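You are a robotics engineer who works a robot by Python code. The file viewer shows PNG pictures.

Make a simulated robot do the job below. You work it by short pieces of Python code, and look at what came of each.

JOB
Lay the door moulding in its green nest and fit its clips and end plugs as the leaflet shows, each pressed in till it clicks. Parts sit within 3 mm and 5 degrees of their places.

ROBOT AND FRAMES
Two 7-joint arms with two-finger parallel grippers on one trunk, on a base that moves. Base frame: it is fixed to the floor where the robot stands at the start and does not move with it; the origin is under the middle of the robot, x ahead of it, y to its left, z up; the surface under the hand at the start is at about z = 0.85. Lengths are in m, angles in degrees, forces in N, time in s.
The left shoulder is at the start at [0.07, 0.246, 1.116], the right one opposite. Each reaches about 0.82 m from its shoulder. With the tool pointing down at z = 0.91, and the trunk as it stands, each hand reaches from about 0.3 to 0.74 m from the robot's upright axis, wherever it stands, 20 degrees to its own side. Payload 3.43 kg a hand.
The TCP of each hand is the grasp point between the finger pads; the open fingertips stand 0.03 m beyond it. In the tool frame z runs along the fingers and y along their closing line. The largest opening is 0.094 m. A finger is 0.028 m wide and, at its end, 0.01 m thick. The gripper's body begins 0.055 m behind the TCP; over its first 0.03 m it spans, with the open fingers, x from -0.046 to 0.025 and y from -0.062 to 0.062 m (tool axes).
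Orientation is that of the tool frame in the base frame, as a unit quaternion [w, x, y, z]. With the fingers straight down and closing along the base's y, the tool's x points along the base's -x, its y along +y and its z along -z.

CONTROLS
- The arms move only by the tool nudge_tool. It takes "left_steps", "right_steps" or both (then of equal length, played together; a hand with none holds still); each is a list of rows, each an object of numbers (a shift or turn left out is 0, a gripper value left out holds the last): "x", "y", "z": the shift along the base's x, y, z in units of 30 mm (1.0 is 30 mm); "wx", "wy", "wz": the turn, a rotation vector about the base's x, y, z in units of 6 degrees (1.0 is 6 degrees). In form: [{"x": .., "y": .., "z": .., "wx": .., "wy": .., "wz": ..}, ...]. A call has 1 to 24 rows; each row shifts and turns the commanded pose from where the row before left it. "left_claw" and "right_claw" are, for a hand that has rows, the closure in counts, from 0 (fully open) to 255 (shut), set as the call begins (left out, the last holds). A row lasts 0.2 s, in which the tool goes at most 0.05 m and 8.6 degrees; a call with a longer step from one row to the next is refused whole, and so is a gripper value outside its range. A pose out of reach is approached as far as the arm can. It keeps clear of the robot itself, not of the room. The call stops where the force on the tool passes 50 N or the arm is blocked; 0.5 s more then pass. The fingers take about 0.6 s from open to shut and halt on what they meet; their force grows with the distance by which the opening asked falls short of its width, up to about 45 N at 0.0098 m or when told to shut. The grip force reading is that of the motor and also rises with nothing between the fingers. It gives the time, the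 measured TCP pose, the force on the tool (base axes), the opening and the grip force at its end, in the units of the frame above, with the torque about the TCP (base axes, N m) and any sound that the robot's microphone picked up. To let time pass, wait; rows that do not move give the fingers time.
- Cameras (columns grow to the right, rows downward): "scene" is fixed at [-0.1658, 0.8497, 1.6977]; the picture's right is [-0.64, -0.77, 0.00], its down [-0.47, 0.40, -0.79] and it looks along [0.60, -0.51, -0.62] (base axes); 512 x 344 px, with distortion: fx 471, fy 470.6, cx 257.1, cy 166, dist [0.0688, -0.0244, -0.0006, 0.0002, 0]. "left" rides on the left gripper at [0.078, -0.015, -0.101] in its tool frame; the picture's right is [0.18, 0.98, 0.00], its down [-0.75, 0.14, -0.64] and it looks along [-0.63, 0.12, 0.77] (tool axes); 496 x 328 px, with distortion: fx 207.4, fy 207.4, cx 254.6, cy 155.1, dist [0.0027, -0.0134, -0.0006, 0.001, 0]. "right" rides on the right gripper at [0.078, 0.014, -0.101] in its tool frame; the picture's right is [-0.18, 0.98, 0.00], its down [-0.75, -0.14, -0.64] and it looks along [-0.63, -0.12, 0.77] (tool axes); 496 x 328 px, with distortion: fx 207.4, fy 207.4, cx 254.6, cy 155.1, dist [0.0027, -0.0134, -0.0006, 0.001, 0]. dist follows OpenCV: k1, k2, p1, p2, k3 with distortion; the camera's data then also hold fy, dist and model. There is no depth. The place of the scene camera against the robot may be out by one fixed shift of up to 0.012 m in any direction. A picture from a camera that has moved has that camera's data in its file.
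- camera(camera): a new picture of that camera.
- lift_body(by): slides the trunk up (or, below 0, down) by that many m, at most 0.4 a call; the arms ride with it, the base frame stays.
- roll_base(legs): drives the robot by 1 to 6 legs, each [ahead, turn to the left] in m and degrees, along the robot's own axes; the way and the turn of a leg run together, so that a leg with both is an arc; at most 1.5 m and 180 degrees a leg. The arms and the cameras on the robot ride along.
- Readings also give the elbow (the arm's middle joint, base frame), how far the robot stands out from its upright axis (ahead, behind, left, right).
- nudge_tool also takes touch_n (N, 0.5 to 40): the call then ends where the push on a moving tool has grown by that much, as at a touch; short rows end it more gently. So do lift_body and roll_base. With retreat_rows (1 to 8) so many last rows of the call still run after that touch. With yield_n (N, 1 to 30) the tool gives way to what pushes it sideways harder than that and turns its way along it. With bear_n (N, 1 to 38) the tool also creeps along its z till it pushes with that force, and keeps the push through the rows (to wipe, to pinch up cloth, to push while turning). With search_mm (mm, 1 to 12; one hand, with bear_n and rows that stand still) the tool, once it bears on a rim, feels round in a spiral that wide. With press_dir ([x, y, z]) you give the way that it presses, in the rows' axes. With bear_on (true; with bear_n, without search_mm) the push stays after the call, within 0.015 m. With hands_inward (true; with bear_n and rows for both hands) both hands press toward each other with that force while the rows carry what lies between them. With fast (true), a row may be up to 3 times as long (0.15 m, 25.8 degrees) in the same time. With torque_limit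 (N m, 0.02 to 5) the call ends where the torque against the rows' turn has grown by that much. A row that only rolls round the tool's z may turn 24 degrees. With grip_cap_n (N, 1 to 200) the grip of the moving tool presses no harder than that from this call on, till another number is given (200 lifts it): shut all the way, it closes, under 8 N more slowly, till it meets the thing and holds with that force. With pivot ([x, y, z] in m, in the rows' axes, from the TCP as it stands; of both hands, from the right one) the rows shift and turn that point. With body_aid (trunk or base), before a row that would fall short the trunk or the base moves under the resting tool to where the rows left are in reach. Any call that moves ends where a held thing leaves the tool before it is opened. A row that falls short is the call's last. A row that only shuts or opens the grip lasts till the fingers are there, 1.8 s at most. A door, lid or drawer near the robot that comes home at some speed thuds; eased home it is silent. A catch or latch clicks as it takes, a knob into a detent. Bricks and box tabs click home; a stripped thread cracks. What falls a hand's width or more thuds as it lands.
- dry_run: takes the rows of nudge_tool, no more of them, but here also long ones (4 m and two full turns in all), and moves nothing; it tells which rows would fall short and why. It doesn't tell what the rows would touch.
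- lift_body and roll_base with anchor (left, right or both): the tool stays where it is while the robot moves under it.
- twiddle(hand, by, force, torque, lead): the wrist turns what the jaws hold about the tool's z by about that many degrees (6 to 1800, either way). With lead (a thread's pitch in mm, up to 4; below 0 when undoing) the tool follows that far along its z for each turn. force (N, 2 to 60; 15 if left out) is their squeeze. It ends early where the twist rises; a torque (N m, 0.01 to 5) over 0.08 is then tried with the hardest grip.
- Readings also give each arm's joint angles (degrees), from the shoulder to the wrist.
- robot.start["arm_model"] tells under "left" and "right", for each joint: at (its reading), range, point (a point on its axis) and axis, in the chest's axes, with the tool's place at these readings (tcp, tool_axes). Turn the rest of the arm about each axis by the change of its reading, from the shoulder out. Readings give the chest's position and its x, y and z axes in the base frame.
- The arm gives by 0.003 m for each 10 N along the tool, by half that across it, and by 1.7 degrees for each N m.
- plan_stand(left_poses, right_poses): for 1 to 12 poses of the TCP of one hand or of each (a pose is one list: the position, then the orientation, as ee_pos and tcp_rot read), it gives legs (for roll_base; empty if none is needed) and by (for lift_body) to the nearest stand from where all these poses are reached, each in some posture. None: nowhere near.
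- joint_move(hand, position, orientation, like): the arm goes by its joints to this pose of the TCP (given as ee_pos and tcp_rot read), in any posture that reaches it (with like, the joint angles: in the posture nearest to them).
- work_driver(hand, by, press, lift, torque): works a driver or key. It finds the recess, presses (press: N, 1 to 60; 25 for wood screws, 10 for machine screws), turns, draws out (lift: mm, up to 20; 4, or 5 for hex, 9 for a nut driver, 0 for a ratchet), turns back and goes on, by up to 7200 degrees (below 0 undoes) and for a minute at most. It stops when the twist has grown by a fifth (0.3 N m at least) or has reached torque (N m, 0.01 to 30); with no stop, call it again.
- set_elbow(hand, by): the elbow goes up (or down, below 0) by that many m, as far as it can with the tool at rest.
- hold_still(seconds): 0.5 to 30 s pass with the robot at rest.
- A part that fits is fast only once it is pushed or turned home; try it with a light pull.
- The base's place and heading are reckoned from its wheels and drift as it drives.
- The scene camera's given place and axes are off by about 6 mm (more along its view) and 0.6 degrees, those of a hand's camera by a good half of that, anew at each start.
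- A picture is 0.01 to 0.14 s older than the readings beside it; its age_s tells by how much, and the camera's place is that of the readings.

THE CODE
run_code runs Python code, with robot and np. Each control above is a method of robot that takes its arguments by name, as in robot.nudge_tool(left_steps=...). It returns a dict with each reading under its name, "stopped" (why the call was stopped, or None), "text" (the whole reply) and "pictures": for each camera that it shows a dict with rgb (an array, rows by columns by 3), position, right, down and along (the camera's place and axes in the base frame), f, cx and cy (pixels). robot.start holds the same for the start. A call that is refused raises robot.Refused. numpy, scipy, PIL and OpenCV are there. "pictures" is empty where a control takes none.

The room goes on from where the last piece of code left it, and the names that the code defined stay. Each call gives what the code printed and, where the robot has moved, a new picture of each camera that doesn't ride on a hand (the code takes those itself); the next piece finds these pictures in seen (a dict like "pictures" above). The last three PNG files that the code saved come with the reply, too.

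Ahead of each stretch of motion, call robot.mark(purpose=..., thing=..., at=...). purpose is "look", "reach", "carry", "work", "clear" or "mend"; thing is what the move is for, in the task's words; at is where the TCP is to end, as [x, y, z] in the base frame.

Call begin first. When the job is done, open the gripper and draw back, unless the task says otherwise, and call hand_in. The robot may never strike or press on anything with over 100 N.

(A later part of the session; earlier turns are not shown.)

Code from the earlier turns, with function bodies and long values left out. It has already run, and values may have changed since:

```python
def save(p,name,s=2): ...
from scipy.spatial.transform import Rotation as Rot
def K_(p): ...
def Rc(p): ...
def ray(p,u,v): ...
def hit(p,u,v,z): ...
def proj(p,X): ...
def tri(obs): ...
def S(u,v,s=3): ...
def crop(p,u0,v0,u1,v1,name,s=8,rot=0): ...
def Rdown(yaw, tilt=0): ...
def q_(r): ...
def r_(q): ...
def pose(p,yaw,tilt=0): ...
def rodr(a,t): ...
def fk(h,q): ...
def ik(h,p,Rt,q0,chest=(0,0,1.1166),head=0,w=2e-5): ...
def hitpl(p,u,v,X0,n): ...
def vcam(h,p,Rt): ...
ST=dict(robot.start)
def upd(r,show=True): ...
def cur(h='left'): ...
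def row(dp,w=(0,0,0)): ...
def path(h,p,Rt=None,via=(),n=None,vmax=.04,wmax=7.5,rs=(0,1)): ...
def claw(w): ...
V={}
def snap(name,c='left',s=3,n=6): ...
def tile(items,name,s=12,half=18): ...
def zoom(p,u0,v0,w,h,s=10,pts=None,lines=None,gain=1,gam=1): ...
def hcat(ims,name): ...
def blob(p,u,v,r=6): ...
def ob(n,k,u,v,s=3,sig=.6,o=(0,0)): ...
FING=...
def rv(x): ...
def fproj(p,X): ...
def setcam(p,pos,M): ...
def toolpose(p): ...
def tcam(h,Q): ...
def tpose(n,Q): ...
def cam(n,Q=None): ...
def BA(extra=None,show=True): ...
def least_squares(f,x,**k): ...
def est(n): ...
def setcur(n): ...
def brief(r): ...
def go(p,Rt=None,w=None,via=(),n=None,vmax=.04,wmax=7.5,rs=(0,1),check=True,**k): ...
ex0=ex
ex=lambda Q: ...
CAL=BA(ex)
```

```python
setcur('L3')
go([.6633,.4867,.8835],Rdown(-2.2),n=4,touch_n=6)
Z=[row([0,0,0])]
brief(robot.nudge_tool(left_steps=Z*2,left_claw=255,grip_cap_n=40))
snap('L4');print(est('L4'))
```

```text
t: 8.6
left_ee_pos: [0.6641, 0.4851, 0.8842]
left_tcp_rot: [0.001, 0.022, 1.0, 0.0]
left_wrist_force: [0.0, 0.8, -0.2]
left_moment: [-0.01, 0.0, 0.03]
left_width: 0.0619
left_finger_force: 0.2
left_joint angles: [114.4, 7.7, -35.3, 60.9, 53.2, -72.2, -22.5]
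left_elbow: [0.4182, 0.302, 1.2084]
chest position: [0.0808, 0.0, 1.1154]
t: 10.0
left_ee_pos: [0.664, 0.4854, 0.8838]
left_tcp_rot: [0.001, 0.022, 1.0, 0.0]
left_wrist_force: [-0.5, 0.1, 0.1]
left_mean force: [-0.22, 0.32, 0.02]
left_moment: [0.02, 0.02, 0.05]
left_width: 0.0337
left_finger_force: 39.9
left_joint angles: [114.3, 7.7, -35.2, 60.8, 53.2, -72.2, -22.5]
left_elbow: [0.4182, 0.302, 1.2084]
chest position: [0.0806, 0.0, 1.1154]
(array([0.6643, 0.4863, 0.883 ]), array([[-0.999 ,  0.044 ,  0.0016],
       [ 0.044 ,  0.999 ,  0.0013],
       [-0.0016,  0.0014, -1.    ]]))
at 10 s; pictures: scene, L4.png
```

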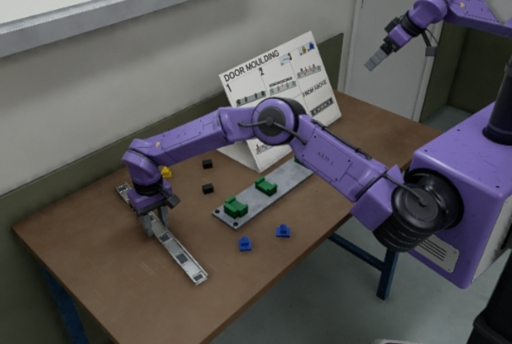

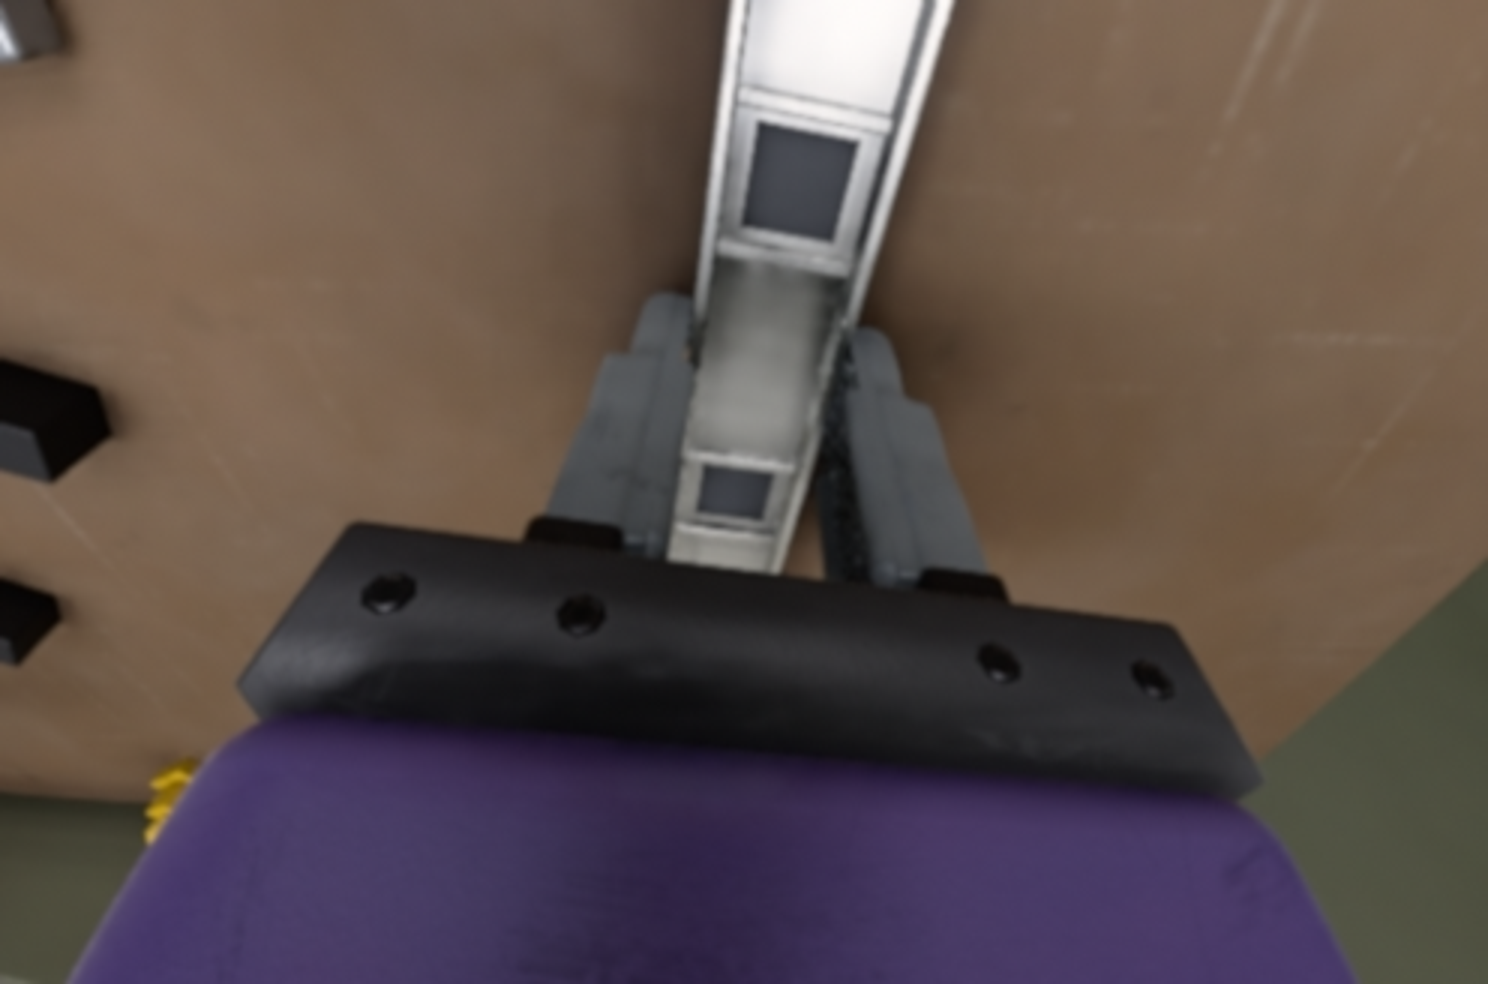

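```python
setcur('L4')
def trace(st):
    p,Rr=cur();out=[]
    for r in st:
        p=p+.03*np.array([r['x'],r['y'],r['z']]);Rr=Rot.from_rotvec(6*np.array([r['wx'],r['wy'],r['wz']]),degrees=True)*Rr;out.append((p,Rr))
    return out
LA=CAL['lf0']*1e-3;LV=CAL['lft']*1e-3-LA;LU=np.array([.066,-.417,0])
LP=np.array([LA+a*LU+b*LV for a in np.linspace(0,1,40) for b in np.linspace(0,1,30)])
kw=dict(p=[.5968,.150,.950],Rt=Rdown(-83.3),via=[[.664,.486,.985],[.565,.42,.985],[.585,.24,.975]],vmax=.028,wmax=7,rs=(.08,.72))
st=path('left',**kw);print(len(st))
for p,Rr in trace(st):
    E=p+Rr.apply([[x,y,.032] for x in np.linspace(-.21,.21,9) for y in(-.018,.018)])
    print(p,round(np.linalg.norm(E[:,None]-LP[None],axis=2).min(),3))
print(robot.dry_run(left_steps=st)['text'])
```

```text
23
[0.6642 0.4862 0.8932] 0.323
[0.6635 0.4858 0.906 ] 0.321
[0.6621 0.4848 0.9211] 0.318
[0.6591 0.4828 0.9379] 0.305
[0.6534 0.479  0.9558] 0.285
[0.6433 0.4722 0.9723] 0.254
[0.6274 0.4616 0.983 ] 0.215
[0.6085 0.4486 0.985 ] 0.176
[0.5921 0.4311 0.9846] 0.136
[0.581  0.4092 0.9839] 0.097
[0.5751 0.385  0.9828] 0.065
[0.5733 0.3599 0.9816] 0.045
[0.5745 0.335  0.9803] 0.039
[0.5772 0.3106 0.9787] 0.06
[0.5799 0.2868 0.9764] 0.08
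[0.5826 0.264  0.9736] 0.09
[0.5852 0.2423 0.9704] 0.087
[0.5876 0.2221 0.9668] 0.086
[0.5899 0.2035 0.9631] 0.084
[0.5921 0.1868 0.9594] 0.081
[0.5939 0.1721 0.9558] 0.08
[0.5955 0.1598 0.9527] 0.079
[0.5968 0.15   0.95  ] 0.078
every row is in reach
at 10 s; pictures: scene
```

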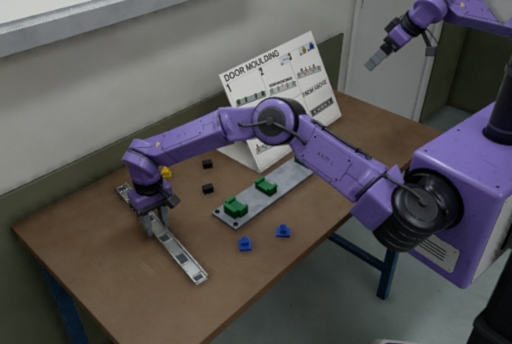

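```python
kw.update(rs=(.06,.63),wmax=8,n=24,via=[[.664,.486,.985],[.555,.43,.985],[.583,.24,.975]])
st=path('left',**kw)
print(min(np.linalg.norm((p+Rr.apply([[x,y,.032] for x in np.linspace(-.21,.21,9) for y in(-.018,.018)]))[:,None]-LP[None],axis=2).min() for p,Rr in trace(st)),max(abs(r['wz'])*6 for r in st))
robot.mark(purpose='carry',thing='door moulding',at=[0.6025,0.102,0.911])
go(**kw)
snap('L5');print(est('L5'));snap('R5','right');snap('S5','scene',0)
```

```text
0.06312511434602405 7.517229819149974
t: 15.4
left_ee_pos: [0.5954, 0.146, 0.9497]
left_tcp_rot: [-0.003, 0.663, 0.748, -0.003]
left_wrist_force: [0.0, -0.4, -1.4]
left_moment: [0.03, 0.03, -0.02]
left_width: 0.0337
left_finger_force: 40.6
left_joint angles: [147.0, -11.5, 6.9, 97.3, 23.3, -57.5, -61.0]
left_elbow: [0.3302, 0.1839, 1.338]
chest position: [0.0808, -0.0003, 1.1164]
(array([0.5956, 0.147 , 0.9491]), array([[-0.1207,  0.9927, -0.008 ],
       [ 0.9927,  0.1207, -0.0012],
       [-0.0002, -0.008 , -1.    ]]))
at 15 s; pictures: scene, L5.png, R5.png
```

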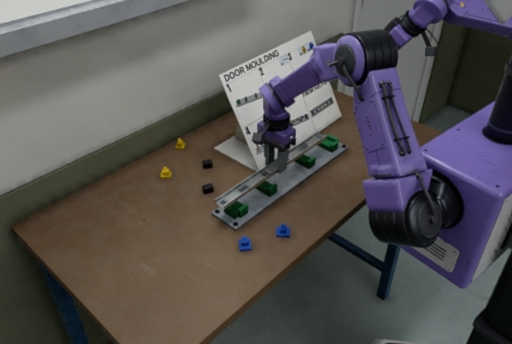

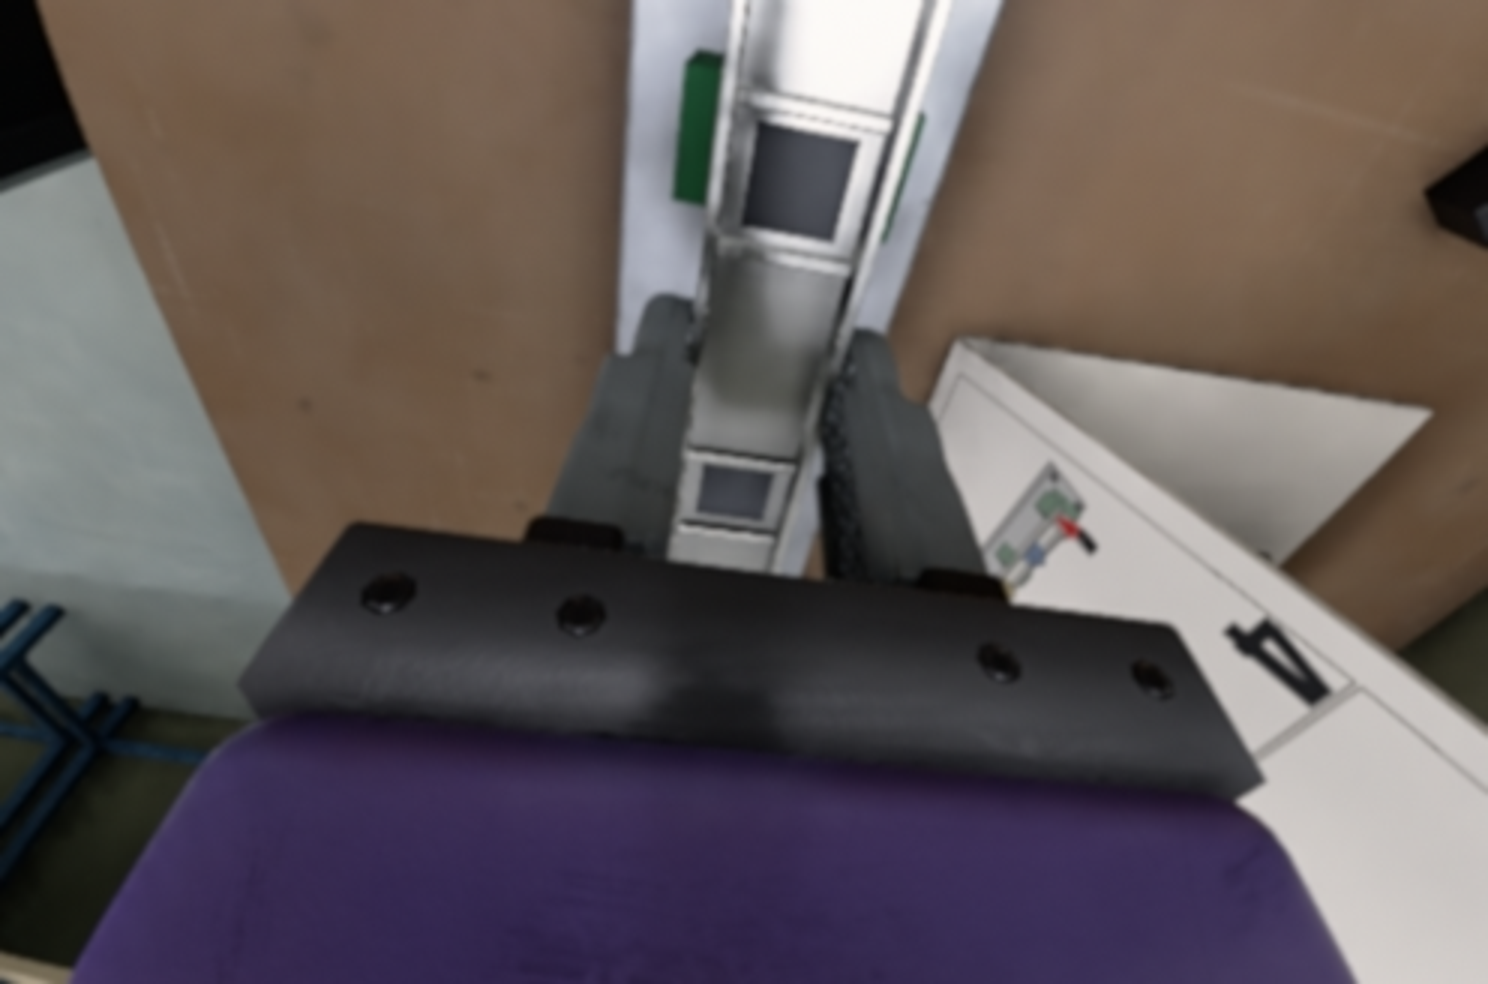

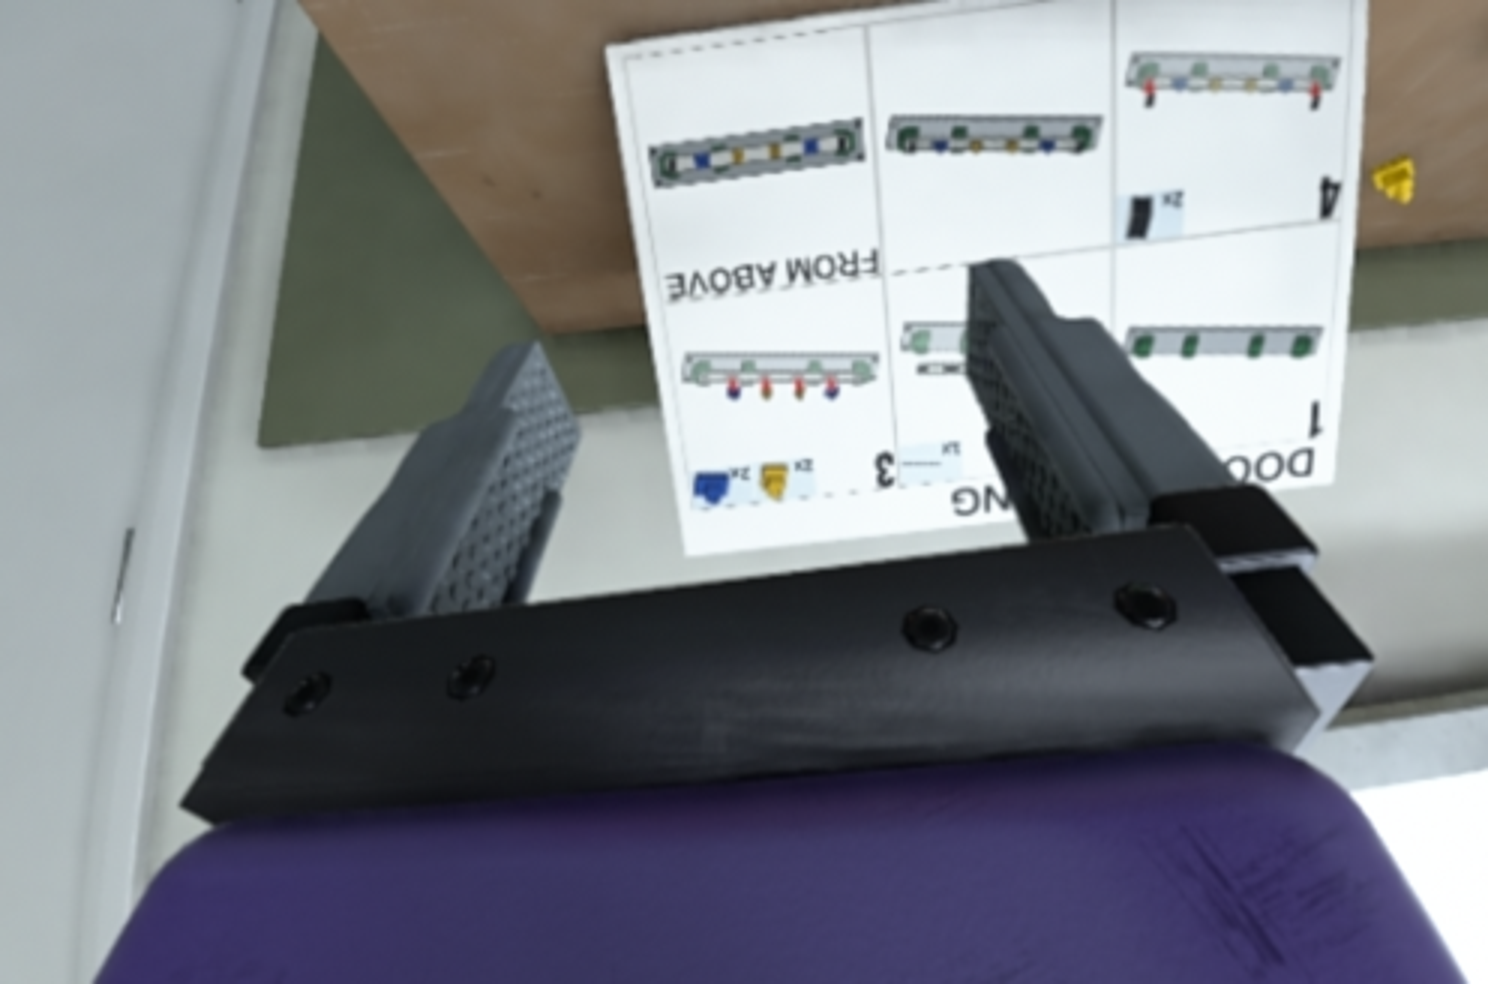

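```python
hcat([zoom(V['L5'],200,0,60,90,12),zoom(V['L5'],275,0,65,90,12)],'a.png')
hcat([zoom(V['L5'],305,100,40,40,12),zoom(V['L5'],450,120,40,40,12),zoom(V['L5'],456,45,40,40,12)],'b.png')
hcat([zoom(V['L1'],88,54,42,45,16),zoom(V['L1'],5,50,45,45,16)],'c.png')
```

```text
at 15 s; pictures: a.png, b.png, c.png
```

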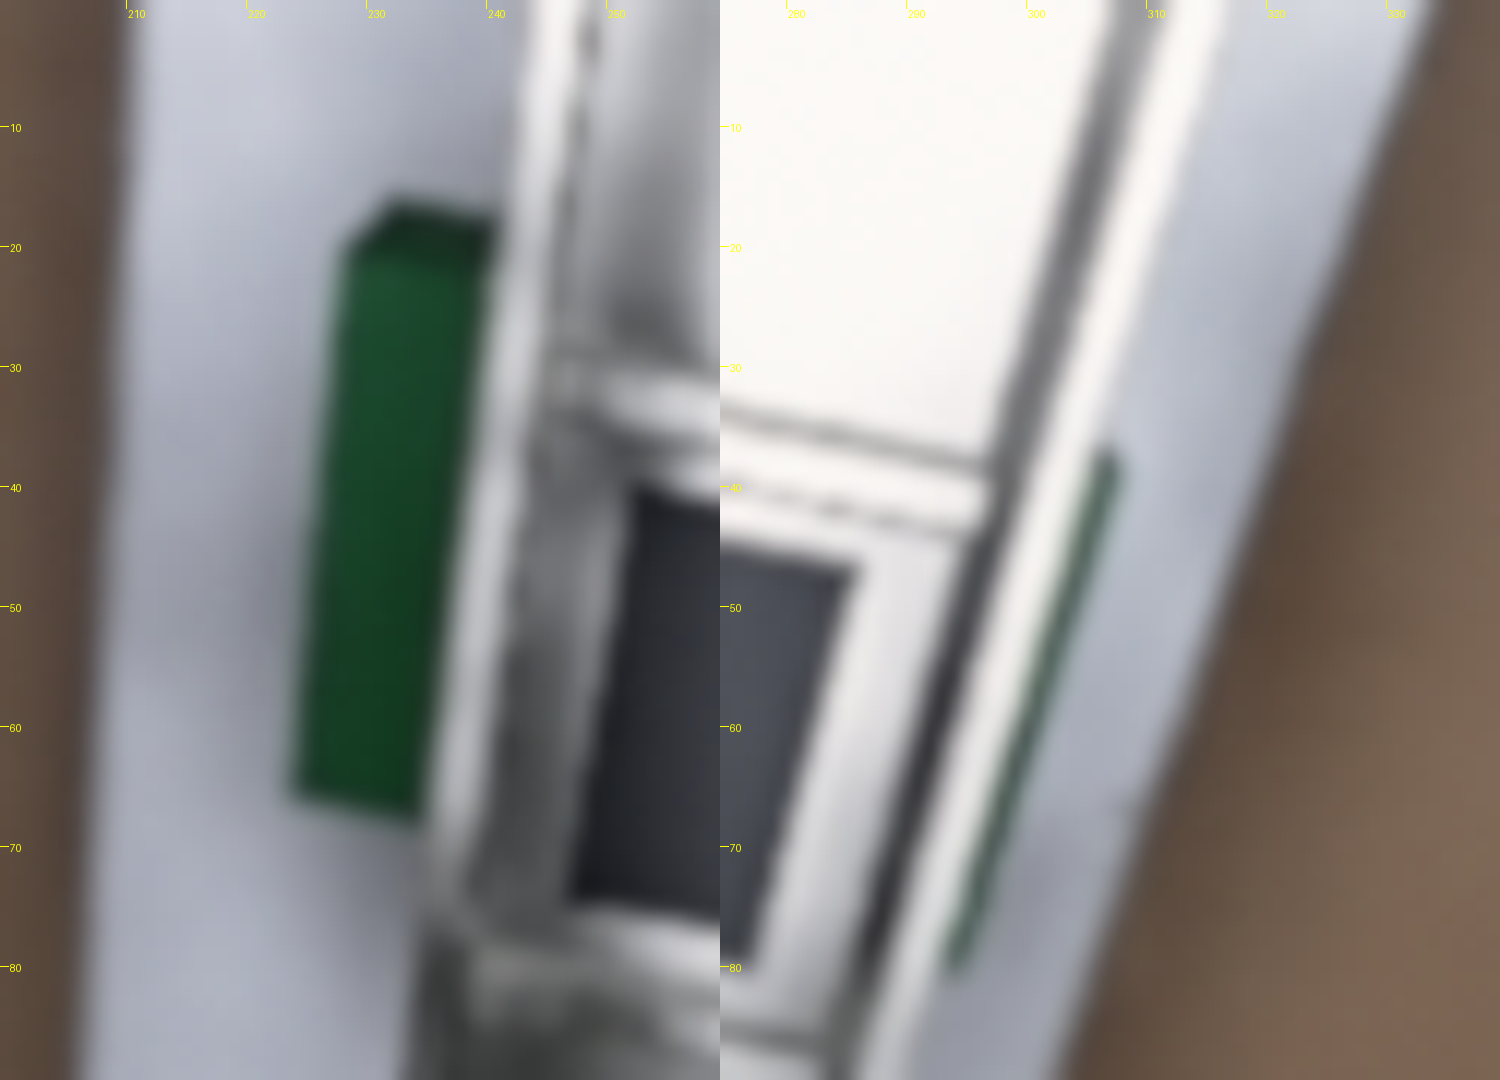

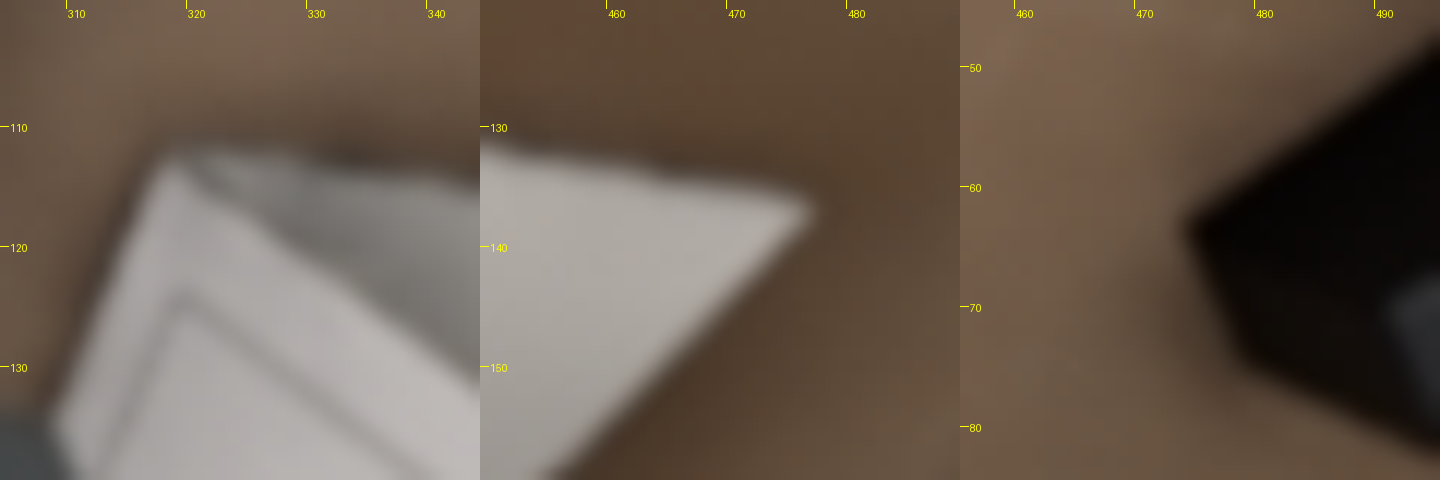

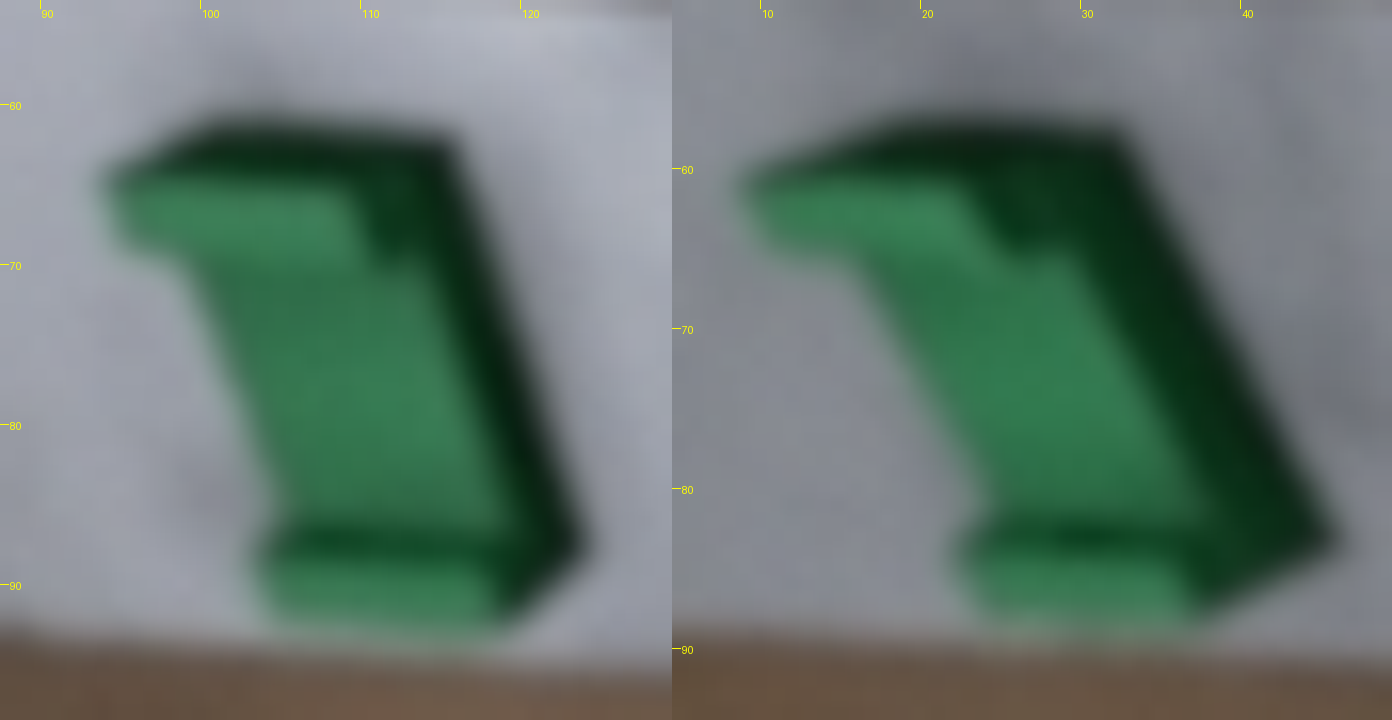

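```python
for k,a,b,o in [('n1a',(350,190),(342,252),(200,0)),('n1b',(100,178),(290,800),(200,0)),('n1c',(512,636),(405,465),(275,0)),('n1d',(268,625),(242,985),(275,0))]:
    ob('L1',k,*a,16,.4,(88,54)); ob('L5',k,*b,12,.5,o)
ob('L5','lf0',170,148,12,.7,(305,100)); ob('L5','lfb',822-480,203,12,.8,(450,120)); ob('L2','lfb',143,488,sig=.8)
ex1=ex
ex=lambda Q:np.r_[ex1(Q),[(Q[k][2]-Q['g1'][2])/.2 for k in('n1a','n1b','n1c','n1d')]]
CAL=BA(ex)
def edgepts(p,a,b,n=20,r=3,sign=0,ch=None):
    g=p.get('f32',p['rgb'].astype(np.float32)); g=g.mean(2) if ch is None else g@np.array(ch,np.float32)
    from scipy.ndimage import map_coordinates
    a=np.array(a,float);b=np.array(b,float);t=(b-a)/np.linalg.norm(b-a);nn=np.array([t[1],-t[0]]);out=[];ss=np.arange(-r,r+.01,.1)
    for f in np.linspace(0,1,n):
        c=a+f*(b-a);pr=np.mean([map_coordinates(g,[(c+t*o)[1]+ss*nn[1],(c+t*o)[0]+ss*nn[0]],order=3,mode='nearest') for o in(-1,0,1)],0)
        d=np.gradient(pr);d=abs(d) if sign==0 else d*sign;i=d.argmax();m=(abs(ss-ss[i])<1.2)*np.clip(d-.4*d[i],0,None);out.append(c+nn*(m@ss)/m.sum())
    return np.array(out)
c5=cam('L5');t5,R5=tpose('L5',CAL);Ry=rv([0,0,-83.3])
C0=np.array([.6025,.1019,0]);loc=lambda X:(np.array(X)-C0)@Ry*1e3
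for k in('n1a','n1b','n1c','n1d','g1','g2','g3','sA','sB','sC'): print(k,loc(CAL[k]*1e-3))
zt=CAL['g1'][2]*1e-3
for uv in [(740-672,185),(965-672,178),(985-672,618),(1210-672,622)]: print('n2',loc(hit(cam('L1'),*(np.array(S(*uv,16))+(5,50)),zt)))
for a,b in [((210.5,3),(205.5,110)),((332.5,3),(298,105))]:
    E=np.array([loc(hit(c5,*uv,zt-.028)) for uv in edgepts(V['L5'],a,b,ch=(0,0,1))]);print('plate',np.polyfit(E[:,0]+85,E[:,1],1))
tc=tcam('left',CAL)
for n in('L4','L5'):
  for a,b in [((243.2,3),(242.5,15)),((234.5,70),(232,95)),((315.5,3),(306,33)),((290.5,85),(285.5,103))]:
    E=np.array([hit(tc,*uv,.021) for uv in edgepts(V[n],a,b,r=2.5,ch=(1,0,0))])*1e3;print(n,'mould',E.mean(0))
for uv in [(252.2,39.2),(286.6,46.4),(276.8,80.7),(246.6,74.6)]: print(hit(tc,*uv,.0285)*1e3)
print(loc(t5))
```

```text
cost 21.167701842230052 90
left [-1.08  1.9  -1.41  0.03 -0.06 -0.13] [0.63 0.38 0.86 0.11 0.14 0.11]
right [-5.96  2.31  3.38  0.21 -0.03 -0.02] [0.66 0.55 0.82 0.18 0.16 0.14]
scene [-0. -0.  0. -0. -0.  0.] [9.  9.  9.  0.6 0.6 0.6]
fw [-0.23] [0.13]
fy [1.13] [0.28]
vL0 [-0.18  0.21 -0.13  0.04  0.03  0.01] [0.58 0.58 0.57 0.08 0.08 0.07]
b0 [0.79 0.28 0.01] [1.05 1.43 0.12]
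vL1 [ 0.01 -0.23  0.27 -0.04 -0.02  0.01] [0.54 0.53 0.55 0.07 0.07 0.07]
vL2 [ 0.2   0.23  0.11  0.01 -0.01  0.01] [0.45 0.42 0.55 0.08 0.08 0.07]
vL3 [-0.14 -0.53 -0.02 -0.01 -0.   -0.01] [0.46 0.46 0.54 0.08 0.08 0.07]
vL5 [ 0.09  0.35 -0.22  0.    0.   -0.01] [0.55 0.56 0.58 0.08 0.08 0.08]
vR0 [ 0.21 -0.2   0.08 -0.03 -0.02 -0.04] [0.58 0.58 0.55 0.07 0.08 0.08]
vR1 [-0.33  0.13 -0.15  0.03  0.03  0.01] [0.57 0.56 0.54 0.07 0.08 0.07]
vR2 [ 0.13  0.02  0.06 -0.01 -0.01 -0.  ] [0.6  0.6  0.57 0.08 0.08 0.08]
g1 [547.87 309.83 887.4 ] [1.1  1.04 1.76]
g2 [552.4  280.04 887.41] [1.09 1.03 1.78]
g3 [585.54   1.34 887.43] [1.33 1.58 1.78]
ka [688.82 292.2  870.63] [1.45 2.22 2.44]
kb [694.2  320.21 871.03] [1.53 1.95 2.47]
kc [711.4  315.58 871.93] [1.73 2.01 2.48]
kd [705.11 288.48 871.34] [1.64 2.28 2.45]
ke [688.68 293.   851.6 ] [1.52 2.36 2.78]
kf [695.94 318.95 851.55] [1.64 2.11 2.85]
kg [711.28 315.1  851.57] [1.85 2.19 2.89]
lf0 [667.28 142.03 855.93] [1.57 1.31 2.71]
lfb [859.89 170.66 853.12] [2.38 1.46 2.  ]
lft [ 815.95  165.89 1115.81] [1.76 1.43 1.52]
lfx [756.22  10.35 975.38] [1.36 1.28 1.48]
n1a [561.68 197.4  887.4 ] [0.66 0.73 1.77]
n1b [565.28 167.78 887.41] [0.69 0.9  1.77]
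n1c [617.52 204.11 887.39] [0.85 0.73 1.77]
n1d [621.36 173.28 887.4 ] [0.89 0.91 1.77]
p0 [467.48 493.84 854.89] [0.79 0.72 2.45]
p1 [537.99 491.08 854.87] [0.96 0.73 2.45]
p2 [621.28 487.96 854.88] [0.84 0.51 2.38]
p3 [704.85 484.73 854.94] [1.45 0.6  2.48]
qa [611.4  478.5  854.88] [0.76 0.5  2.39]
qb [611.86 498.19 854.88] [0.77 0.58 2.39]
qc [631.69 497.41 854.89] [0.9  0.58 2.39]
qd [630.83 478.02 854.88] [0.89 0.51 2.39]
qe [714.27 475.11 854.87] [1.63 0.58 2.39]
qf [714.67 494.53 854.88] [1.63 0.64 2.39]
sA [540.04 331.44 862.03] [0.96 0.73 2.29]
sB [608.61 338.17 862.03] [1.36 0.81 2.31]
sC [ 595.   -134.44  862.03] [1.83 2.19 2.31]
tc [ 458.34 -457.62  841.75] [ 4.16 15.71 13.72]
[ 0.1147 -0.1915  0.1402  0.0373  0.046   0.3024  0.0989 -0.2457  0.151   0.0857 -0.433   0.2311 -0.1531  0.1525  0.0186 -0.2555  0.2103 -0.1429
  0.0209  0.7204 -0.0098 -0.1714 -0.1478 -0.1395]
n1a [-99.6133 -29.3946 887.4013]
n1b [-69.7677 -29.2792 887.4071]
n1c [-99.7637  26.8437 887.3939]
n1d [-68.6967  27.0588 887.4029]
g1 [-212.8877  -30.0003  887.4037]
g2 [-182.7729  -28.9743  887.4069]
g3 [ 97.8957 -28.5734 887.4348]
sA [-235.2569  -35.2518  862.0254]
sB [-233.94     33.6324  862.0291]
sC [233.853  -35.0194 862.0255]
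n2 [ 98.197  -28.6424 887.4037]
n2 [ 67.7169 -30.1646 887.4037]
n2 [ 99.2107  26.6009 887.4037]
n2 [ 68.1869  25.7512 887.4037]
plate [ -0.0035 -46.2056]
plate [ 0.0032 43.2515]
L4 mould [ 65.5837 -17.4231  21.    ]
L4 mould [ 28.5709 -17.3076  21.    ]
L4 mould [68.1408 17.2769 21.    ]
L4 mould [27.7217 17.4919 21.    ]
L5 mould [ 65.6431 -16.9905  21.    ]
L5 mould [ 28.5883 -17.1049  21.    ]
L5 mould [68.1839 16.64   21.    ]
L5 mould [27.8926 15.5668 21.    ]
[ 52.1001 -10.0869  28.5   ]
[52.135   9.9014 28.5   ]
[32.006   9.3889 28.5   ]
[ 32.2132 -10.0045  28.5   ]
[-45.9167  -1.5127 948.9269]
at 15 s; pictures: none, as the robot has not moved
```

```python
NC=C0+Ry@np.array([-.0005,-.00135,0]); print(NC)
loc=lambda X:(np.array(X)-NC)@Ry*1e3
wl=lambda x,y,z:NC+Ry@np.array([x*1e-3,y*1e-3,z])
setcur('L5')
go(wl(.3,.1,.9255),Rdown(-83.3),via=[wl(0,0,.945)],vmax=.014)
snap('L6');print(est('L6'),loc(est('L6')[0]));snap('S6','scene',0)
crop(V['S6'],200,110,360,240,'a.png',8)
```

```text
[0.6011 0.1022 0.    ]
t: 17.0
left_ee_pos: [0.6024, 0.1056, 0.9262]
left_tcp_rot: [0.001, 0.666, 0.746, -0.001]
left_wrist_force: [0.1, -0.1, -2.0]
left_moment: [-0.02, 0.0, -0.06]
left_width: 0.0337
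left_finger_force: 40.4
left_joint angles: [142.0, -11.7, 12.9, 93.2, 16.1, -55.2, -52.6]
left_elbow: [0.3485, 0.1813, 1.318]
chest position: [0.0808, -0.0003, 1.1162]
(array([0.602 , 0.1051, 0.9264]), array([[-0.1136,  0.9935,  0.0005],
       [ 0.9935,  0.1136, -0.0031],
       [-0.0032,  0.0002, -1.    ]])) [ -2.7322   1.2354 926.4252]
at 17 s; pictures: scene, L6.png, a.png
```

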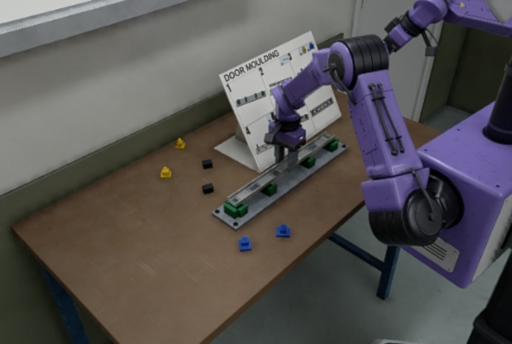

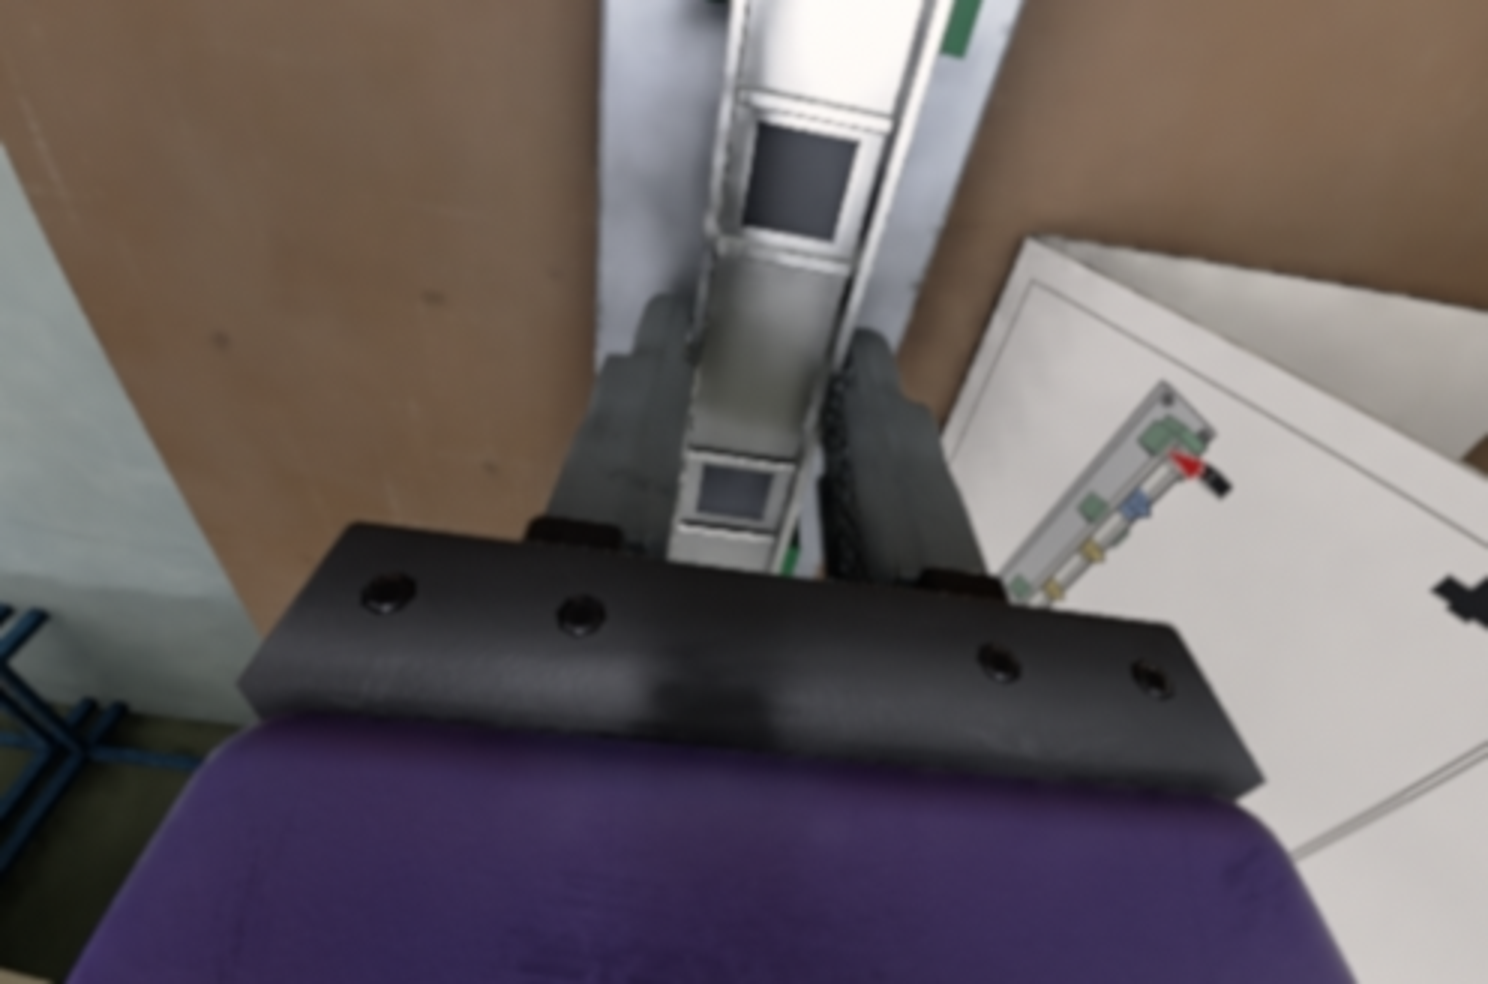

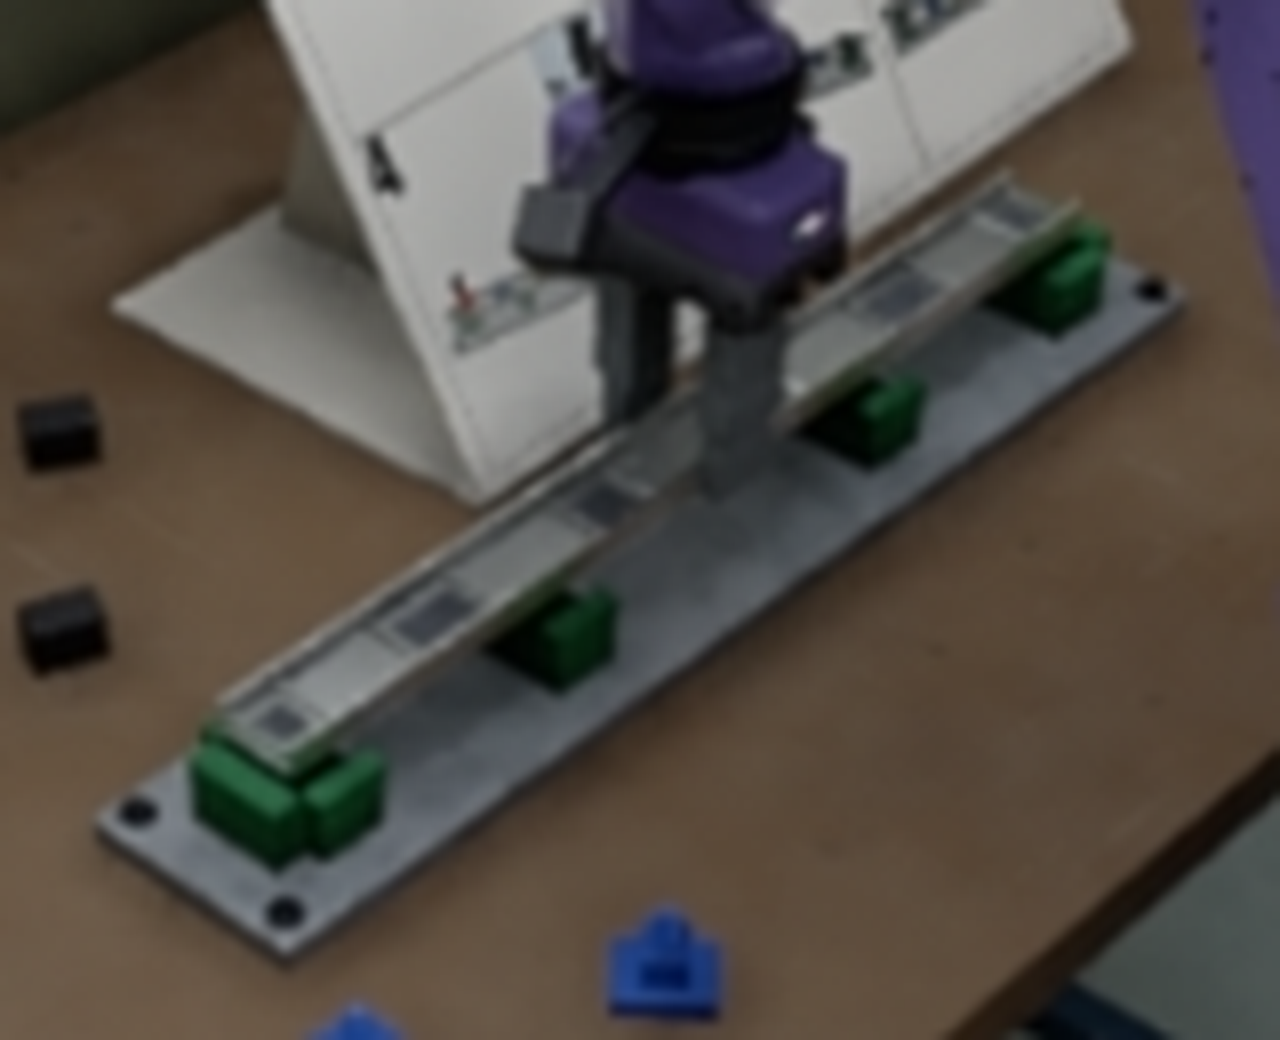

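```python
c6=cam('L6');c5=cam('L5')
pts=fproj(c6,[CAL[k]*1e-3 for k in('n1d','lf0')]+[hit(c5,319.3,123.0,.864)])
hcat([zoom(V['L6'],300,0,40,30,14,pts),zoom(V['L6'],325,68,40,40,14,pts),zoom(V['L6'],250,170,28,28,14,fproj(c6,[wl(68.8,y,z) for y in(18.5,28.2) for z in(.8874,.859)]))],'a.png')
for a,b in [((200.8,3),(198,115)),((340,3),(301,112))]:
    E=np.array([loc(hit(c6,*uv,zt-.028)) for uv in edgepts(V['L6'],a,b,ch=(0,0,1))]);print('plate',np.polyfit(E[:,0],E[:,1],1))
for a,b in [((483,375),(432,297)),((305,405),(221,340))]:
    a=blob(V['L5'],*S(*a),6);b=blob(V['L6'],*S(*b),6);print(loc(hit(c5,*a[:2],.851)),loc(hit(c6,*b[:2],.851)))
```

```text
plate [ -0.0028 -45.4365]
plate [ 0.0085 45.2376]
[ 19.8314 -96.3002 851.    ] [ 19.8694 -96.4841 851.    ]
[  47.5189 -166.3288  851.    ] [  47.647  -166.8475  851.    ]
at 17 s; pictures: a.png
```

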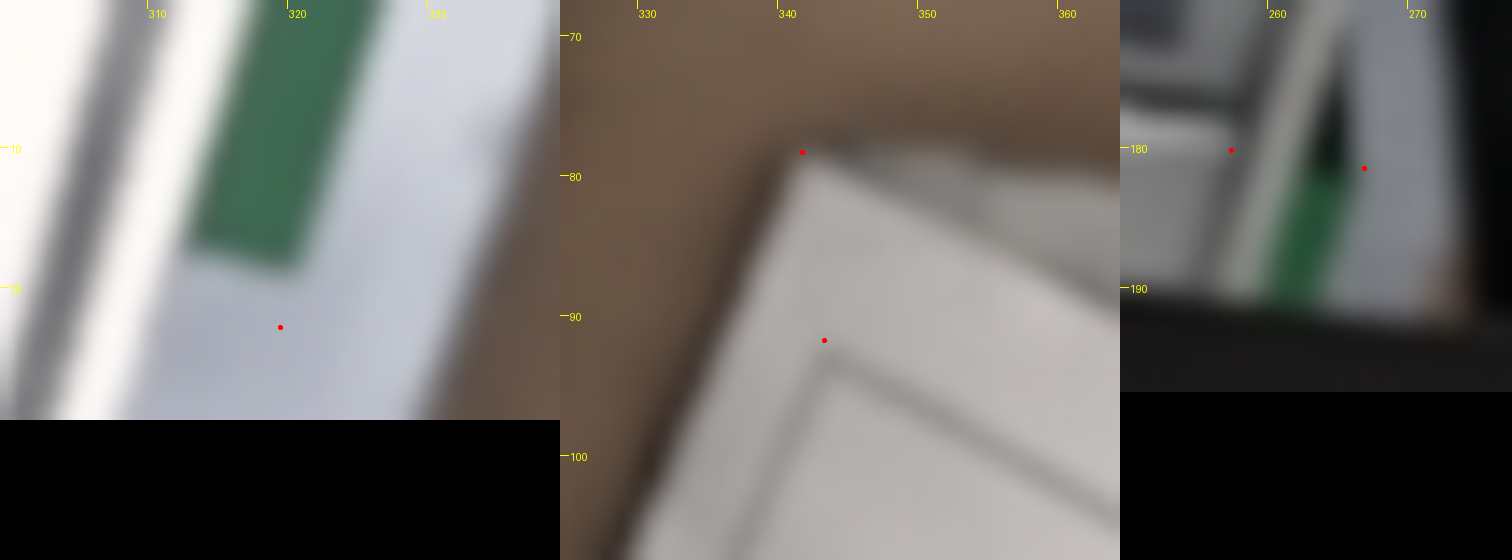

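```python
def state(name=None):
    name=name or 'tmp'; snap(name,s=0,n=(1 if name=='tmp' else 6)); setcur(name); t,Rm=est(name)
    yaw=np.degrees(np.arctan2(-Rm[1,0],-Rm[0,0]))
    print('TCP',t,'loc',loc(t),'yaw',round(yaw,2),'lean(loc)',np.degrees(Rm[:,2]@Ry)[:2]); return t,Rm
setcur('L6')
go(wl(.3,.1,.9220),Rdown(-83.3),n=2)
state();
```

```text
t: 17.8
left_ee_pos: [0.6019, 0.1021, 0.9203]
left_tcp_rot: [-0.001, 0.666, 0.746, 0.002]
left_wrist_force: [0.1, 0.2, -1.3]
left_moment: [0.05, 0.02, 0.0]
left_width: 0.0337
left_finger_force: 40.2
left_joint angles: [141.7, -12.4, 13.0, 93.4, 15.9, -54.2, -52.3]
left_elbow: [0.347, 0.1781, 1.3201]
chest position: [0.0809, -0.0003, 1.1162]
TCP [0.6014 0.102  0.9205] loc [  0.227    0.2299 920.4648] yaw -83.44 lean(loc) [-0.2369  0.1969]
at 18 s; pictures: scene
```

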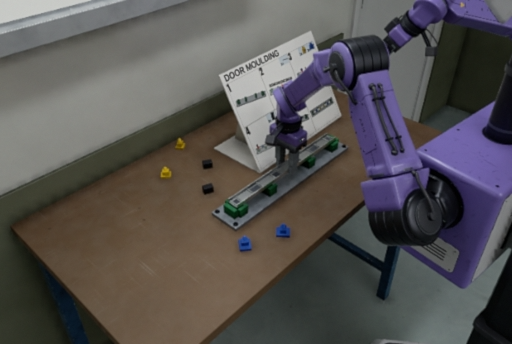

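```python
st=[row([0,0,-.002],[0,0,.1])]+[row([0,0,-.002])]*7
brief(robot.nudge_tool(left_steps=st,touch_n=5))
state('L7');save(V['L7'],'L7.png',3);snap('S7','scene',0)
crop(V['S7'],200,110,360,240,'a.png',8)
```

```text
t: 19.6
left_ee_pos: [0.6008, 0.1016, 0.9112]
left_tcp_rot: [-0.001, 0.666, 0.746, 0.003]
left_wrist_force: [0.4, 1.9, -1.6]
left_moment: [0.01, 0.0, 0.02]
left_width: 0.0337
left_finger_force: 40.7
left_joint angles: [140.6, -12.8, 12.9, 93.3, 15.4, -53.0, -52.5]
left_elbow: [0.3494, 0.177, 1.3153]
chest position: [0.0809, 0.0002, 1.1162]
stopped in row 7 (left hand): the force on the tool changed by as much as was asked; the commanded pose now lies on the row's line, as far along as the tool got
TCP [0.6011 0.1017 0.9117] loc [  0.5523  -0.0817 911.6915] yaw -83.48 lean(loc) [-0.2843  0.2637]
at 20 s; pictures: scene, L7.png, a.png
```

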